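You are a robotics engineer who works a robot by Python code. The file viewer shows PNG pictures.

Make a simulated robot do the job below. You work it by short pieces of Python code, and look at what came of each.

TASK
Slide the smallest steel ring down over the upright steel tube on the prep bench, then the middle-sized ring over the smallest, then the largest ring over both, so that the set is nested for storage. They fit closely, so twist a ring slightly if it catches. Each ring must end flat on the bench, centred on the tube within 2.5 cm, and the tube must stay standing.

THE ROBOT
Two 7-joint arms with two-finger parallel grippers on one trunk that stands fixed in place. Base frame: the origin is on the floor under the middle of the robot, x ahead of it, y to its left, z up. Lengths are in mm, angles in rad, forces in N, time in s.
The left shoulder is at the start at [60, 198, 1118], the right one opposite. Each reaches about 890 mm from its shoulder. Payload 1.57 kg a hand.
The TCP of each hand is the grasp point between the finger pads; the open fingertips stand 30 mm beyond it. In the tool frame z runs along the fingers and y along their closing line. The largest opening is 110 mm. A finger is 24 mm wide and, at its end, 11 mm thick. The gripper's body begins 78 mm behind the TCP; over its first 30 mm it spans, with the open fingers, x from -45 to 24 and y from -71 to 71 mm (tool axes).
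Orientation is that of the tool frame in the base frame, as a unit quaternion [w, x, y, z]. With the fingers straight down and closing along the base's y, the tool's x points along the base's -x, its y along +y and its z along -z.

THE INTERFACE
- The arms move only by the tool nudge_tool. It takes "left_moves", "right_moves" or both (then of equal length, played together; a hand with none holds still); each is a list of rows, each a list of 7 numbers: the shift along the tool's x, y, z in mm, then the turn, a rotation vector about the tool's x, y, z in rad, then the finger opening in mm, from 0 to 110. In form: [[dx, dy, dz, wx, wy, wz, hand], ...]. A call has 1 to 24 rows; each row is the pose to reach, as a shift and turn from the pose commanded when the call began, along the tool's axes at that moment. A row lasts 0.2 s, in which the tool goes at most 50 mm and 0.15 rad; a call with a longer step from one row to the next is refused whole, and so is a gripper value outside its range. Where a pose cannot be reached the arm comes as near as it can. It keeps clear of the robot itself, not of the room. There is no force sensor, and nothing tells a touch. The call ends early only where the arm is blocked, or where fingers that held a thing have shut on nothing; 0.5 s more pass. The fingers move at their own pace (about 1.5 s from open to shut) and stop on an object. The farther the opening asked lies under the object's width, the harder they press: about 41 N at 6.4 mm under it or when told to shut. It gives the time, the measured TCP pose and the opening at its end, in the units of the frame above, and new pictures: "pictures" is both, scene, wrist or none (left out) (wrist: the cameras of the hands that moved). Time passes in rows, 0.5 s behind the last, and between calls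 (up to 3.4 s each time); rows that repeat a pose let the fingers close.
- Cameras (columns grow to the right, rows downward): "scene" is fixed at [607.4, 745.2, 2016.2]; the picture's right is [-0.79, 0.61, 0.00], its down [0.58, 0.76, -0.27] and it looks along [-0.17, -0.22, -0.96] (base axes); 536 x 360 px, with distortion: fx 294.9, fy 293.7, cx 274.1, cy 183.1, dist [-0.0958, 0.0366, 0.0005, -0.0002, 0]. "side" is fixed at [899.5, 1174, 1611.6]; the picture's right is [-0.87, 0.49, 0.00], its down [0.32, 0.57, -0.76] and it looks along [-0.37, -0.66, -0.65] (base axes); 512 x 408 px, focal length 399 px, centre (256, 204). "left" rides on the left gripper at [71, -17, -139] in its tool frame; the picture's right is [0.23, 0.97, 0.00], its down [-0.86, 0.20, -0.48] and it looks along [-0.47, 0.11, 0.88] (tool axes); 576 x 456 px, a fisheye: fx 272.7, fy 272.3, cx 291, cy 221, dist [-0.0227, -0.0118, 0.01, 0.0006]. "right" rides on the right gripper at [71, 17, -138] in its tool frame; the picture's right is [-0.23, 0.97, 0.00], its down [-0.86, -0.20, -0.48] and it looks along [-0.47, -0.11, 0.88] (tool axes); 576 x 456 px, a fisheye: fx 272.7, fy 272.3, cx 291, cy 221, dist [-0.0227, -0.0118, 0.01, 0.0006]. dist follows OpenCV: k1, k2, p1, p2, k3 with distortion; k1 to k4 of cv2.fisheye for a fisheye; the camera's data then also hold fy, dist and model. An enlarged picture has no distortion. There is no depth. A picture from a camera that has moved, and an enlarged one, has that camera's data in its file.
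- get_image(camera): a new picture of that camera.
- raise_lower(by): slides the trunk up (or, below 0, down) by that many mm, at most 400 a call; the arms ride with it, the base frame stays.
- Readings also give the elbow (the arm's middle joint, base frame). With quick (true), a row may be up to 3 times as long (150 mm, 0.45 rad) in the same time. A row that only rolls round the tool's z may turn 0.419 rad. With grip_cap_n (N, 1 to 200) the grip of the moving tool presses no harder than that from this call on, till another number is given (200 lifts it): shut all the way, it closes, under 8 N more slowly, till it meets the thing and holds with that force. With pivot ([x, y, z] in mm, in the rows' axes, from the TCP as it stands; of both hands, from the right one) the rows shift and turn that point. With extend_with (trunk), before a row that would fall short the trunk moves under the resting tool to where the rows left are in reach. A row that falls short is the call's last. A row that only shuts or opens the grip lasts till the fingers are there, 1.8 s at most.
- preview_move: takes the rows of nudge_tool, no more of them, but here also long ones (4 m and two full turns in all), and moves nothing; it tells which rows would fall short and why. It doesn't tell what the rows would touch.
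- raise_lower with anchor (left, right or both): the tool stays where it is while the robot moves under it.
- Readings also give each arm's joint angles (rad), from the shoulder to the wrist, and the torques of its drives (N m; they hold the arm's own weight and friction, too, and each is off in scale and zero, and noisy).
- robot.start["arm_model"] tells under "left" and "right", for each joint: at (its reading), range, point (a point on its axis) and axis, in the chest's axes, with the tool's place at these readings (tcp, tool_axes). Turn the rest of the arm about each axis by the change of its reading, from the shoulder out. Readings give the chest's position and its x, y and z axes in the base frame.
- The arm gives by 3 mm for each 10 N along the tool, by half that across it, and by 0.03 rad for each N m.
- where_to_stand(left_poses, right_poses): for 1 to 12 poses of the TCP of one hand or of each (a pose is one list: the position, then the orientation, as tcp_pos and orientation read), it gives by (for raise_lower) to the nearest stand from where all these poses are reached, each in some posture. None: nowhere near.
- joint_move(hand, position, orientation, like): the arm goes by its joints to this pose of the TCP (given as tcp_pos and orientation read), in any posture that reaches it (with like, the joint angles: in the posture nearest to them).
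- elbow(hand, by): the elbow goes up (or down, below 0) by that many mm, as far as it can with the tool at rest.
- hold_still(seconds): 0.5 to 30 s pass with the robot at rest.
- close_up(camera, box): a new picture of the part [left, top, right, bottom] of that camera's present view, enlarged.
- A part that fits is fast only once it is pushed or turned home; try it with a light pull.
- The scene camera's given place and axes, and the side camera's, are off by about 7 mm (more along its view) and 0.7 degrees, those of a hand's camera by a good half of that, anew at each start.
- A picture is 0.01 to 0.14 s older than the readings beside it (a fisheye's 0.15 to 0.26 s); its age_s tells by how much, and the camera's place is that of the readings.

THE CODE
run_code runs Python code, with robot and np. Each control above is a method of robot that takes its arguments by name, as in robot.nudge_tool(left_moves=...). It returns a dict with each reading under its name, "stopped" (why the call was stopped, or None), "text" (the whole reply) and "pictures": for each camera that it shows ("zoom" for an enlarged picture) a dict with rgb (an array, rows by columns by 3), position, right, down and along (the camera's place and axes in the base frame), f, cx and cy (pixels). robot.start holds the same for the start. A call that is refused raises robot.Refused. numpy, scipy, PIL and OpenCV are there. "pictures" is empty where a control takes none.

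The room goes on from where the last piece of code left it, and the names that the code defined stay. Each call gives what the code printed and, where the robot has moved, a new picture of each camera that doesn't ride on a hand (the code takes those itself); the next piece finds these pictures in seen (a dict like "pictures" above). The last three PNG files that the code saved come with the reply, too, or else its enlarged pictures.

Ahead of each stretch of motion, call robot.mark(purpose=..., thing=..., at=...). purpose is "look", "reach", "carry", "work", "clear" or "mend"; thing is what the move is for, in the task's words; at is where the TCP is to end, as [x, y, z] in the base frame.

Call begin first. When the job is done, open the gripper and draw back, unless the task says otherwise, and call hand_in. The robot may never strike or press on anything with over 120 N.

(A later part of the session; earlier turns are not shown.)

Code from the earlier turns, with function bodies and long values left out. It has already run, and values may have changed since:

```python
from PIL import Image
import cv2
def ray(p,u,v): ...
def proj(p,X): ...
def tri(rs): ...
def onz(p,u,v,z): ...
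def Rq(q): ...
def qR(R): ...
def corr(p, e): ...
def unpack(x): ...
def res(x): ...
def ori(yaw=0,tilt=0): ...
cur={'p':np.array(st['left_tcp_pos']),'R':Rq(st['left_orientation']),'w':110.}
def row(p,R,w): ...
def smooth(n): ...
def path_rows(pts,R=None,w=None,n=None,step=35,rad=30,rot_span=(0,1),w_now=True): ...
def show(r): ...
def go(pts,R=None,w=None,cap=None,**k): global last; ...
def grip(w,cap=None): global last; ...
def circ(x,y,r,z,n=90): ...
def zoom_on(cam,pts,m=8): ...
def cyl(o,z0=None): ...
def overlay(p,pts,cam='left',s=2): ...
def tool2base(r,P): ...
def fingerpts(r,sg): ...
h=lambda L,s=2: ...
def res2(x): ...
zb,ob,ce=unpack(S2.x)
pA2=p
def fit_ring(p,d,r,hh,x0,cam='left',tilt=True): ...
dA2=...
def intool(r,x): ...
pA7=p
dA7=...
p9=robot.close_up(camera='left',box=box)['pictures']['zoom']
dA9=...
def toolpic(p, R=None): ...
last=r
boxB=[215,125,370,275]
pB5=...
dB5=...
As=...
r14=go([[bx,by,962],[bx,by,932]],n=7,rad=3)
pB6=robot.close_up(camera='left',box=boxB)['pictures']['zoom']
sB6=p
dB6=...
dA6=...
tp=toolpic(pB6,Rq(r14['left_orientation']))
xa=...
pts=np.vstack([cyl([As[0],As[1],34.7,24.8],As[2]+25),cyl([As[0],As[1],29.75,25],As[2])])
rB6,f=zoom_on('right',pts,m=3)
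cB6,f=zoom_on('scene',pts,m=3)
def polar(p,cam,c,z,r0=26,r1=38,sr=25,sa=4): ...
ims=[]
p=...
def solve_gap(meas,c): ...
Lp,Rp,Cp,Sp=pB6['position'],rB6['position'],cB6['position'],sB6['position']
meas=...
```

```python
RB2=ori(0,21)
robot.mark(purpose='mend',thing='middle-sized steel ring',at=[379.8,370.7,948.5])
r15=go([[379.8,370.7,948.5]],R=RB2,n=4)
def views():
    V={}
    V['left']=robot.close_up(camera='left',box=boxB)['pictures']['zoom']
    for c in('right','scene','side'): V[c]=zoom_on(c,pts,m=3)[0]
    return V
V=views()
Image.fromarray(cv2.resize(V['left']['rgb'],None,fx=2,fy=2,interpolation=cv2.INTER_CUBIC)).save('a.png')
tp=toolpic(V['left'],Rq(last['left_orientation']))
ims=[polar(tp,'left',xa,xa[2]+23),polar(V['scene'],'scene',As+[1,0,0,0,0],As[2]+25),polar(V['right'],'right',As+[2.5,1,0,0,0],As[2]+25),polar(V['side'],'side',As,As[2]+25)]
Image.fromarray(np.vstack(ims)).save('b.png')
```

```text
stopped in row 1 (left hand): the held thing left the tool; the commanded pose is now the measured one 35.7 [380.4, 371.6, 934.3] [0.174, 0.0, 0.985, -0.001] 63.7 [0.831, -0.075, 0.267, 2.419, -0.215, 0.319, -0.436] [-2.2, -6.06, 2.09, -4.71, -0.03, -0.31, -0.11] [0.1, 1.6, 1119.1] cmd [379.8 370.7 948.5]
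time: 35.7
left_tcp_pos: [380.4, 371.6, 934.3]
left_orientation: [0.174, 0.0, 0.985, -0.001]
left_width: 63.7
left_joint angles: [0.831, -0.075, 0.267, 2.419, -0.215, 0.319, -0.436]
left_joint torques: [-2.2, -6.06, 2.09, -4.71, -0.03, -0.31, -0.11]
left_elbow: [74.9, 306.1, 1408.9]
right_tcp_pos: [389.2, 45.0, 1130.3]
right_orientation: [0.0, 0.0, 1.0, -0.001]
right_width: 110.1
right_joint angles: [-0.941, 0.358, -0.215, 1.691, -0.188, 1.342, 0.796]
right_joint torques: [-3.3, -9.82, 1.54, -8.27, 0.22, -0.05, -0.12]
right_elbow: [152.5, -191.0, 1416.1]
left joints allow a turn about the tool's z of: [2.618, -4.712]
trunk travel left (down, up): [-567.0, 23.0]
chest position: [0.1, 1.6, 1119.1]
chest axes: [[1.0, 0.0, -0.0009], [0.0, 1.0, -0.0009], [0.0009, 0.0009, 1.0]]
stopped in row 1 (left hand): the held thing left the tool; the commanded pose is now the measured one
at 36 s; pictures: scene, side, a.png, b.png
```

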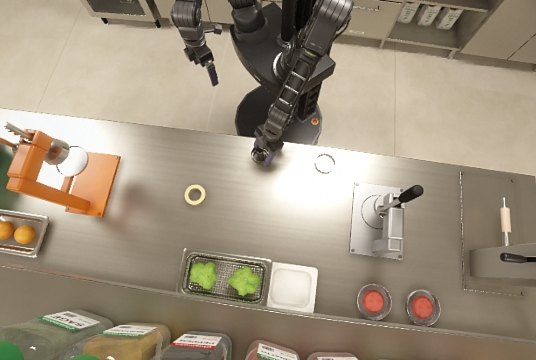

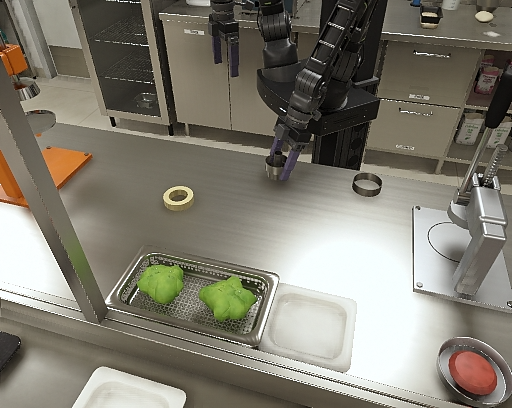

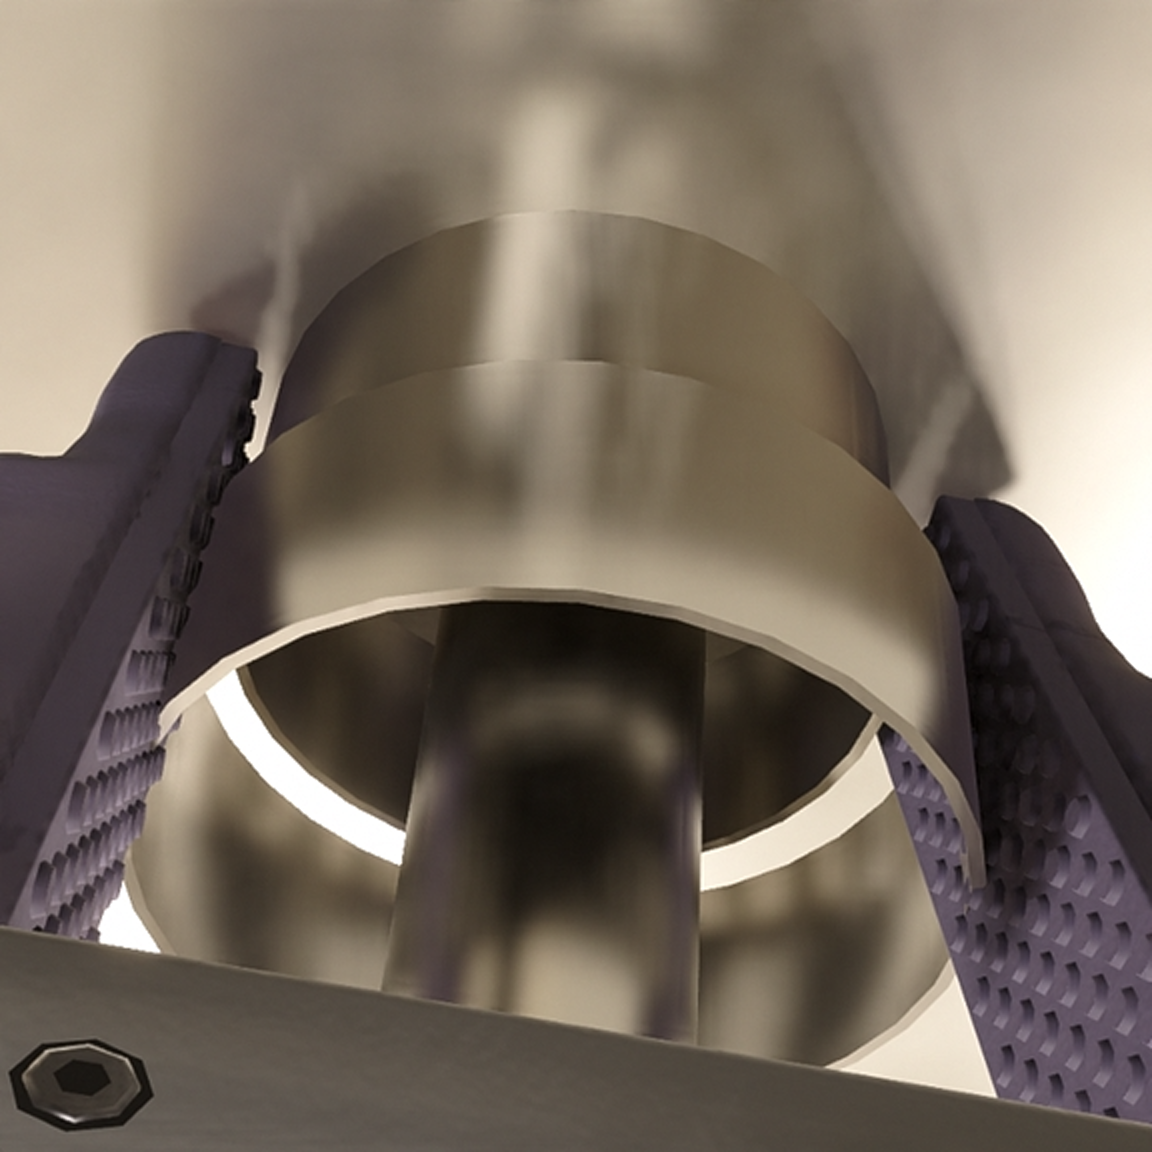

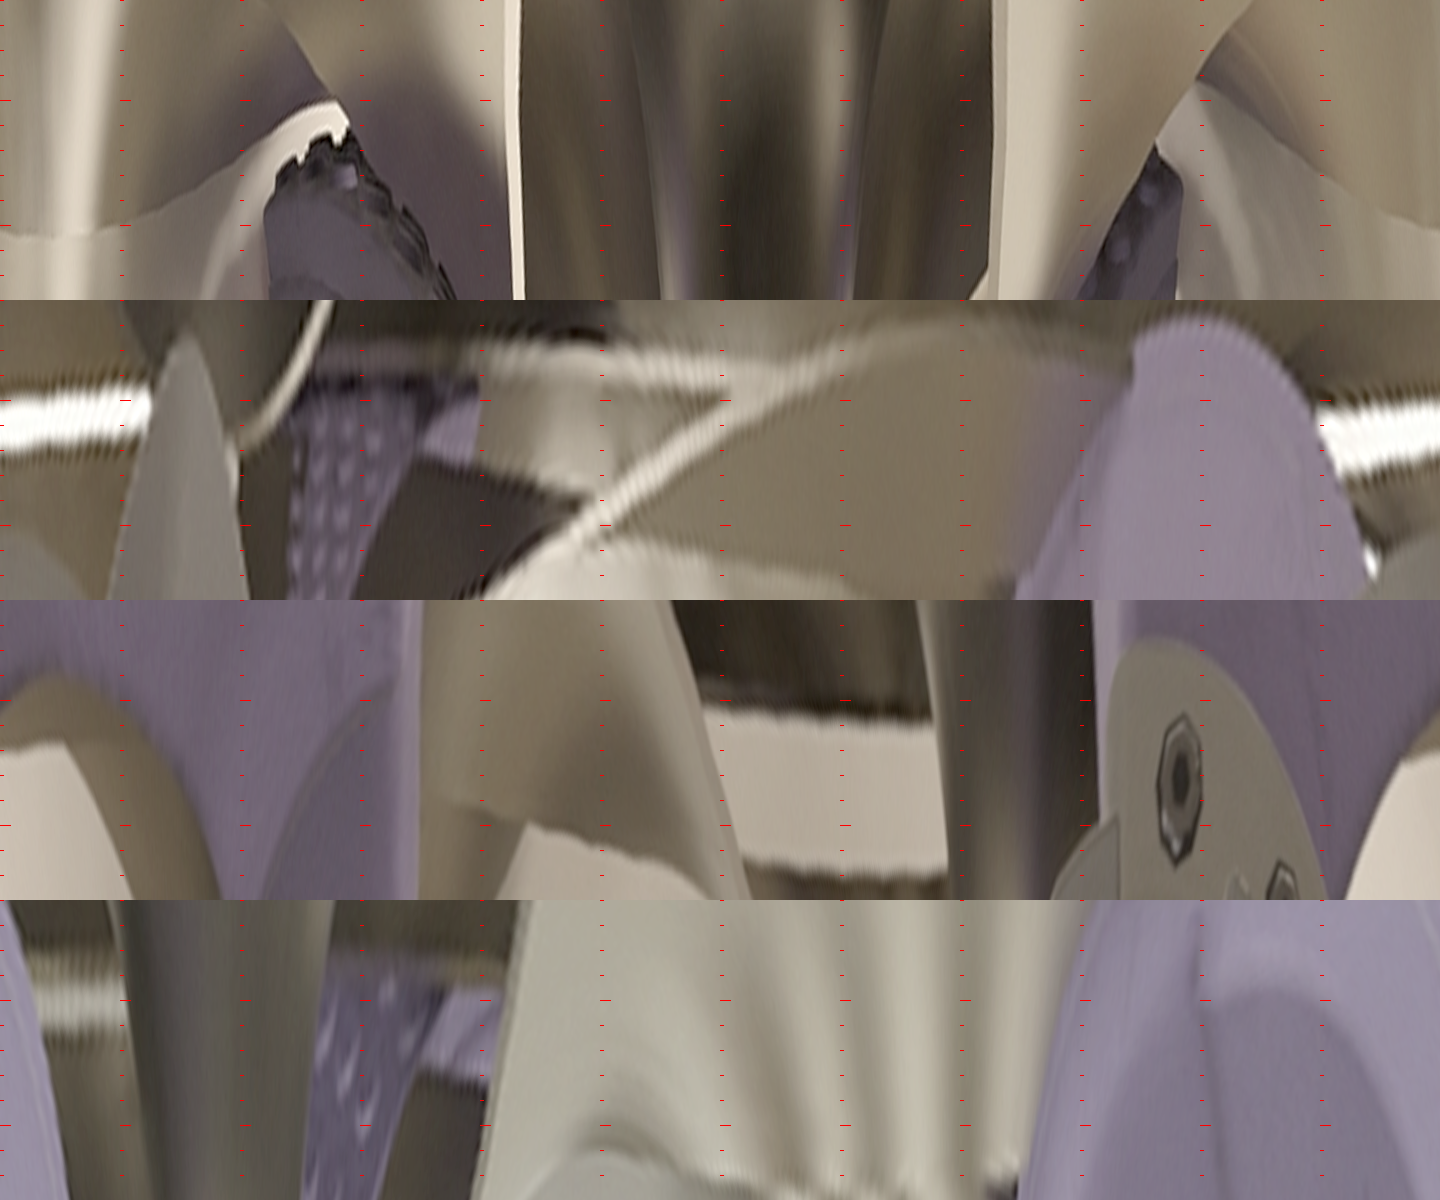

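```python
cur.update(p=np.array(last['left_tcp_pos']),R=Rq(last['left_orientation']),w=63)
dB7={'T':h([(481,587),(582,590),(384,596),(220,661),(681,608),(853,680),(919,734),(126,870),(905,1030),(835,1069),(159,951)]),'Bo':h([(519,360),(602,360),(357,394),(827,438),(889,487),(272,441)]),'Bi':h([(400,864),(300,809),(235,745),(705,890),(790,864),(860,821)])}
dA7b={'T':h([(236,670),(275,735),(330,786),(403,830),(704,852),(780,822),(850,767)]),'Bo':h([(576,210),(500,214),(426,235),(306,329),(655,222),(728,250),(868,388)])}
for t in (False,True):
    xb,e=fit_ring(tp,dB7,34.7,24.8,[9,0,-12],tilt=t);print(xb,e)
    xa,e=fit_ring(tp,dA7b,29.75,25,[9,0,-36],tilt=t);print(xa,e)
    print('A-B',xa-xb)
xb,e=fit_ring(tp,dB7,34.7,24.8,[9,0,-12],tilt=False);xa,e=fit_ring(tp,dA7b,29.75,25,[9,0,-36],tilt=False)
q=corr(tp,ce['left'])
def ang(q,uv,c,z):
    return [round(float(np.degrees(np.arctan2(*(onz(q,u/2,v/2,z)[:2]-c[:2])[::-1]))),1) for u,v in uv]
print(ang(q,[(481,587),(582,590),(384,596),(681,608),(853,680),(919,734)],xb,xb[2]+24.8))
print(ang(q,[(576,210),(500,214),(426,235),(655,222),(728,250)],xa,xa[2]))
ims=[polar(tp,'left',xa,xa[2]+25),polar(tp,'left',xb,xb[2]+24.8,32,36,sr=60),polar(tp,'left',xa,xa[2],28,32,sr=60)]
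Image.fromarray(np.vstack(ims)).save('b.png')
Image.fromarray(np.hstack([cv2.resize(V[c]['rgb'],(int(V[c]['rgb'].shape[1]*600/V[c]['rgb'].shape[0]),600)) for c in('side','scene')])).save('a.png')
```

```text
[ 11.091   0.277 -10.619  -0.      0.   ] 0.5016014087543255
[  9.768  -0.777 -36.108   0.     -0.   ] 0.28448322741105514
A-B [ -1.322  -1.054 -25.489   0.     -0.   ]
[ 11.012   0.269 -10.554  -0.004   0.   ] 0.48714018331706654
[ 10.025  -0.624 -36.313   0.027  -0.005] 0.21230558956435175
A-B [ -0.987  -0.893 -25.758   0.031  -0.005]
[-161.1, -172.4, -149.9, 176.4, 153.7, 141.5]
[-167.3, -154.6, -141.2, 179.4, 166.0]
at 36 s; pictures: b.png, a.png
```

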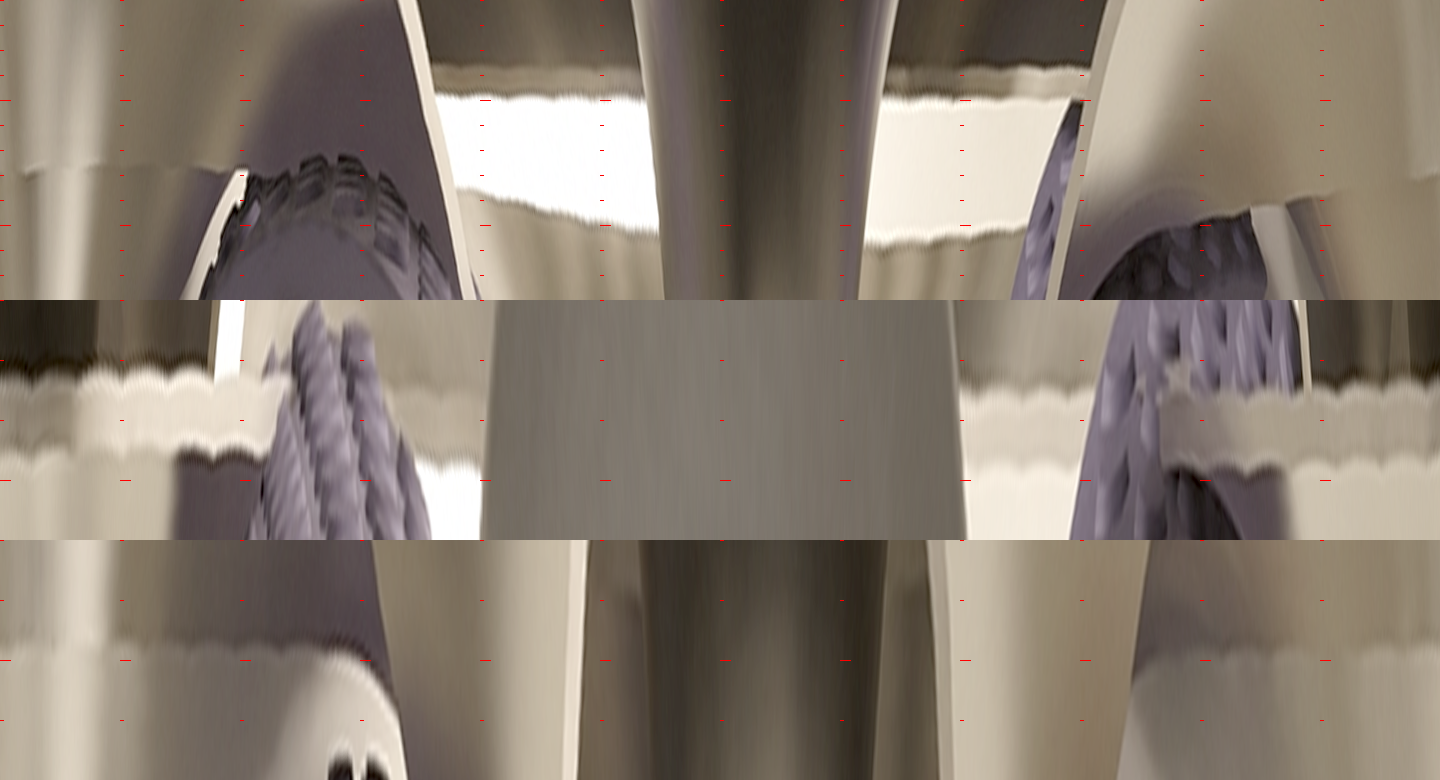

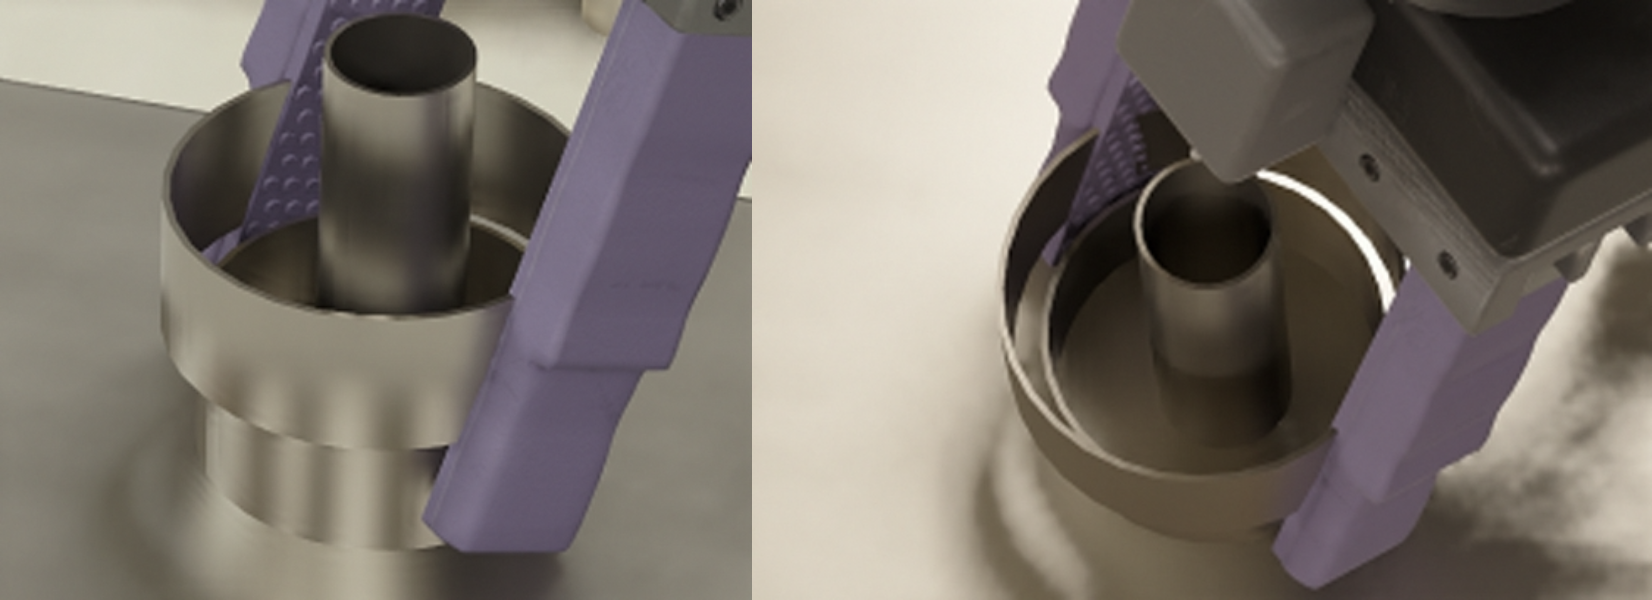

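```python
g=cur['p']+[-1.5,-1.0,0.6]
robot.mark(purpose='mend',thing='middle-sized steel ring',at=[float(a) for a in g])
r16=go([g],n=2)
V=views()
Image.fromarray(cv2.resize(V['left']['rgb'],None,fx=2,fy=2,interpolation=cv2.INTER_CUBIC)).save('a.png')
tp=toolpic(V['left'],Rq(last['left_orientation']))
def polars(V,tp,xa,r0=26,r1=38):
    ims=[polar(tp,'left',xa,xa[2]+25,r0,r1),polar(V['scene'],'scene',As+[.5,1,0,0,0],As[2]+25,r0,r1),polar(V['right'],'right',As+[2.5,1,0,0,0],As[2]+25,r0,r1),polar(V['side'],'side',As,As[2]+25,r0,r1)]
    Image.fromarray(np.vstack(ims)).save('b.png')
polars(V,tp,xa+[1.5,1,-.6,0,0])
```

```text
None 36.4 [378.8, 370.2, 934.0] [0.175, 0.0, 0.985, -0.001] 63.7 [0.829, -0.082, 0.265, 2.426, -0.209, 0.319, -0.442] [-3.21, -6.13, 1.66, -4.44, 0.1, -0.43, -0.09] [0.1, 1.6, 1119.2] cmd [378.9 370.6 934.9]
at 36 s; pictures: scene, side, a.png, b.png
```

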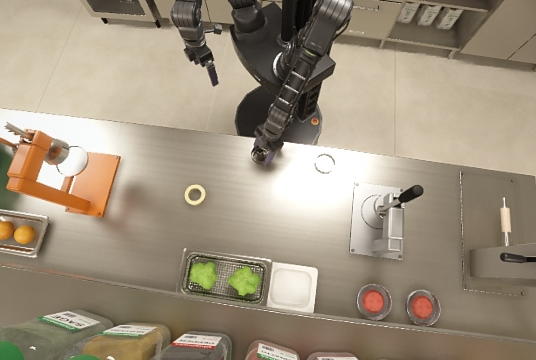

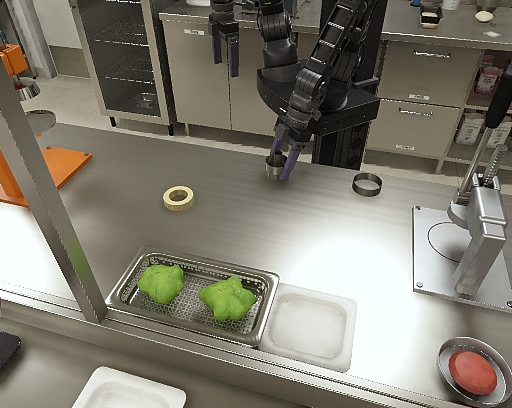

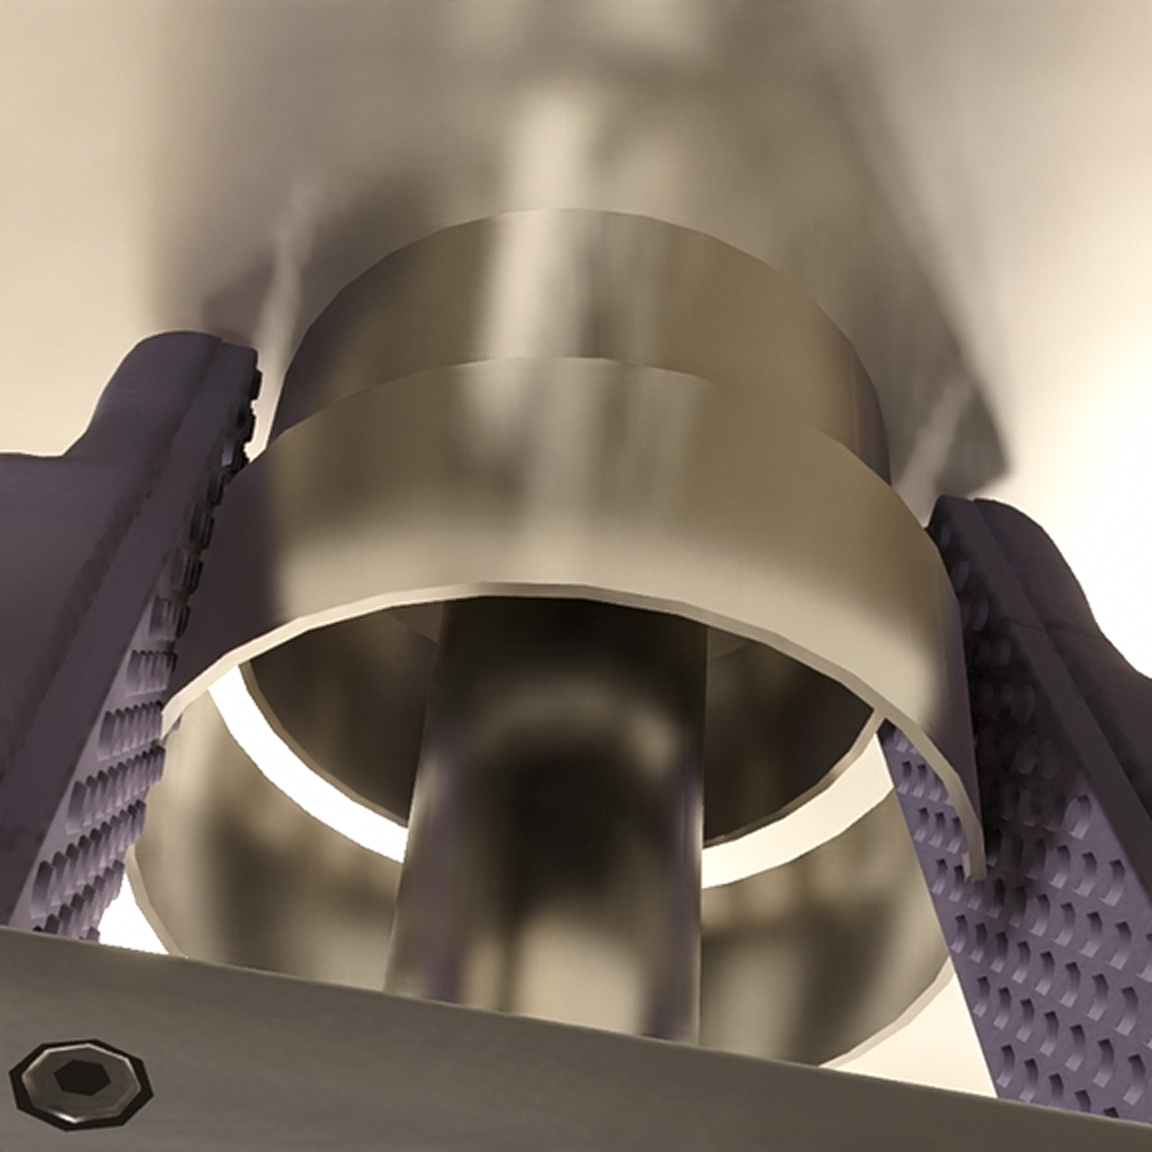

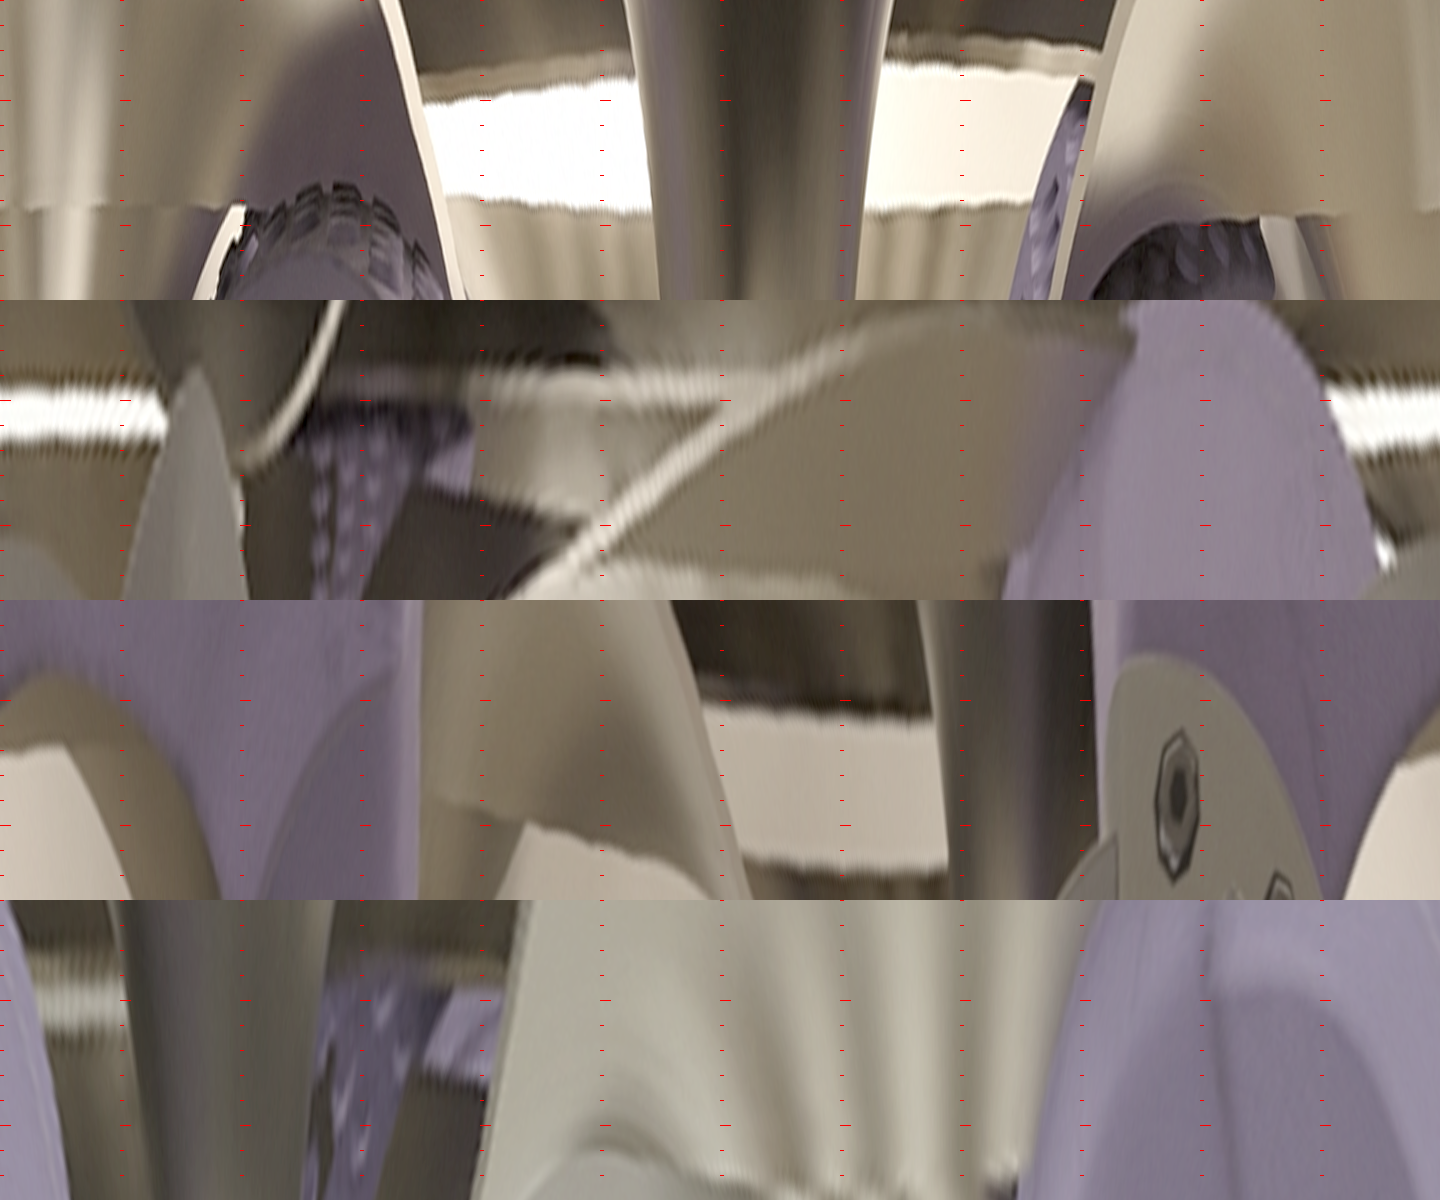

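```python
robot.mark(purpose='mend',thing='middle-sized steel ring',at=[float(a) for a in cur['p']])
r=robot.nudge_tool(left_moves=[[0,0,0,0,0,0,w] for w in (68,73,78,84)]);cur['w']=84;last=r;show(r);r17=r
V=views()
Image.fromarray(cv2.resize(V['left']['rgb'],None,fx=2,fy=2,interpolation=cv2.INTER_CUBIC)).save('a.png')
tp=toolpic(V['left'],Rq(last['left_orientation']))
polars(V,tp,xa)
def three(V,name='c.png'):
    Image.fromarray(np.hstack([cv2.resize(V[c]['rgb'],(int(V[c]['rgb'].shape[1]*520/V[c]['rgb'].shape[0]),520)) for c in('side','scene','right')])).save(name)
three(V)
```

```text
None 37.5 [377.5, 370.1, 936.1] [0.174, 0.0, 0.985, -0.003] 84.1 [0.827, -0.082, 0.265, 2.423, -0.206, 0.326, -0.44] [-2.98, -6.25, 2.19, -4.55, 0.01, -0.39, -0.01] [0.1, 1.6, 1119.2] cmd [378.9 370.6 934.9]
at 38 s; pictures: scene, side, a.png, b.png, c.png
```

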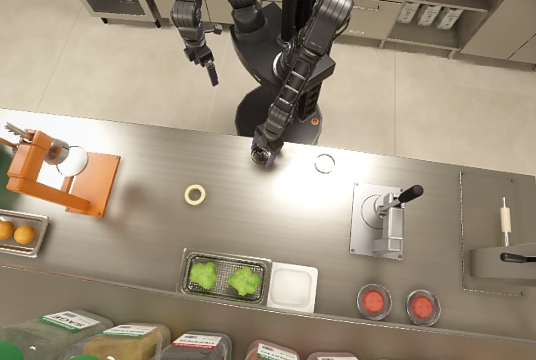

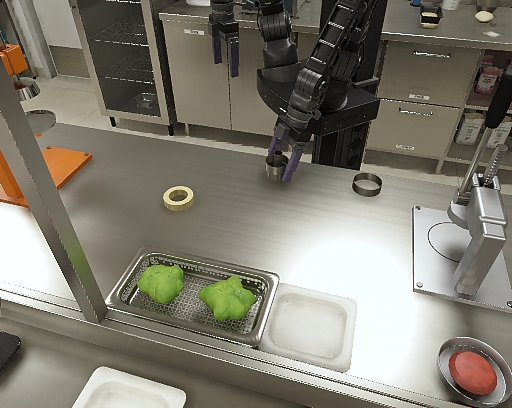

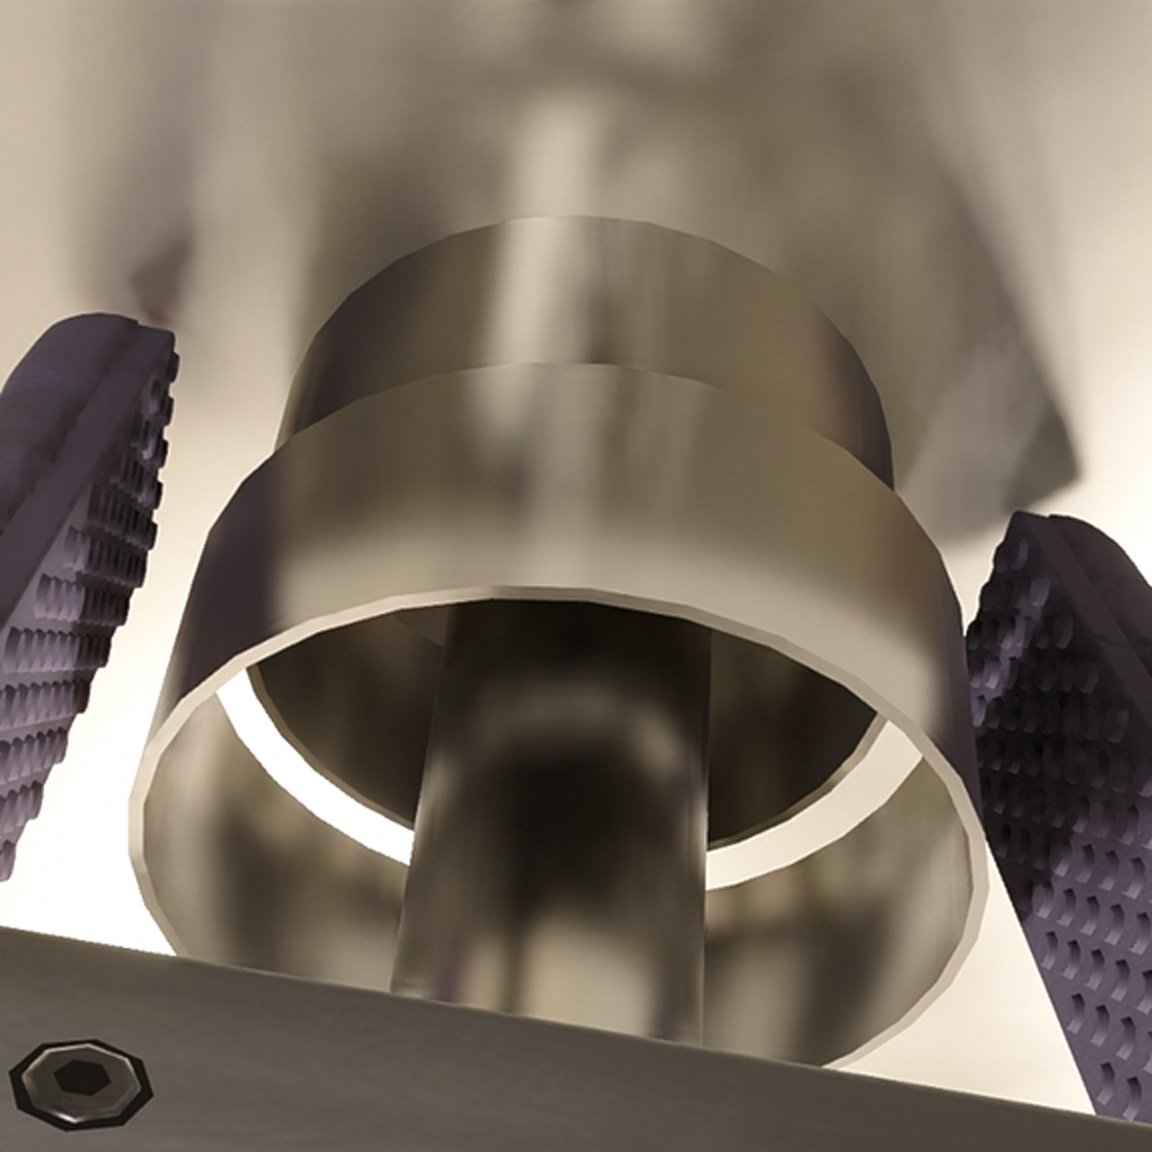

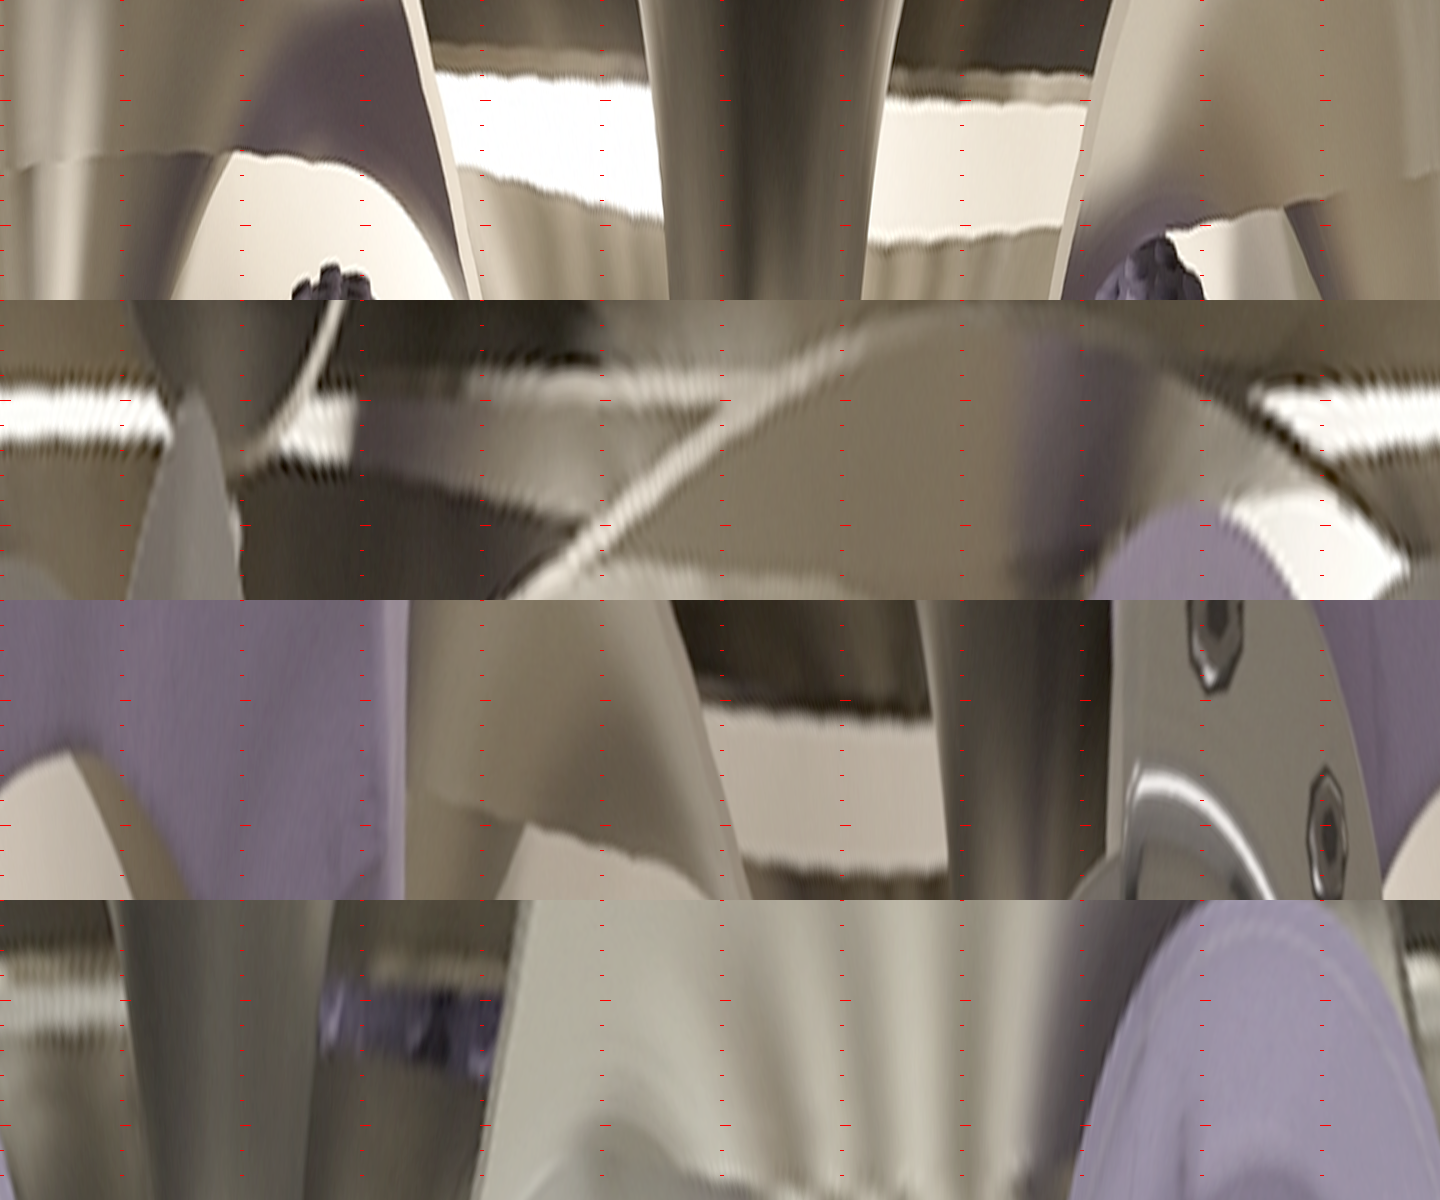

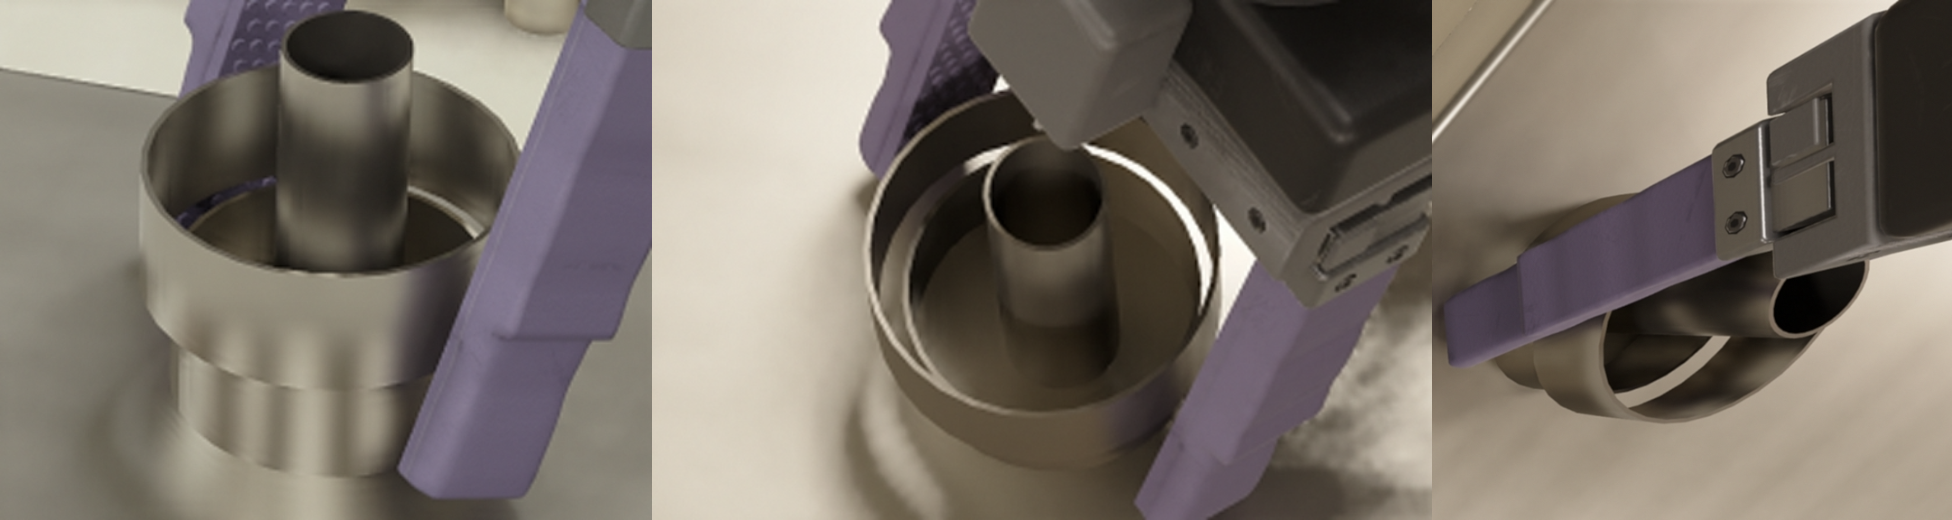

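```python
g=[391.0,371.2,955.5]
robot.mark(purpose='mend',thing='middle-sized steel ring',at=g)
r18=go([g],R=ori(3.8,0),n=5)
V=views()
tp=toolpic(V['left'],Rq(last['left_orientation']))
Image.fromarray(overlay(tp,np.vstack([cyl([0,0,34.8,24.8],-31.7),cyl([-1.5,-1,29.8,25],-56.7)]))).save('a.png')
polars(V,tp,np.array([-1.5,-1,-56.7]))
three(V)
```

```text
None 38.9 [391.1, 370.9, 955.9] [0.0, -0.032, 1.0, 0.0] 84.1 [0.761, 0.099, 0.393, 2.11, -0.487, 0.867, -0.005] [-4.34, -7.55, 2.75, -4.81, -0.1, -0.04, -0.04] [0.5, 1.8, 1119.2] cmd [391.  371.2 955.5]
at 39 s; pictures: scene, side, a.png, b.png, c.png
```

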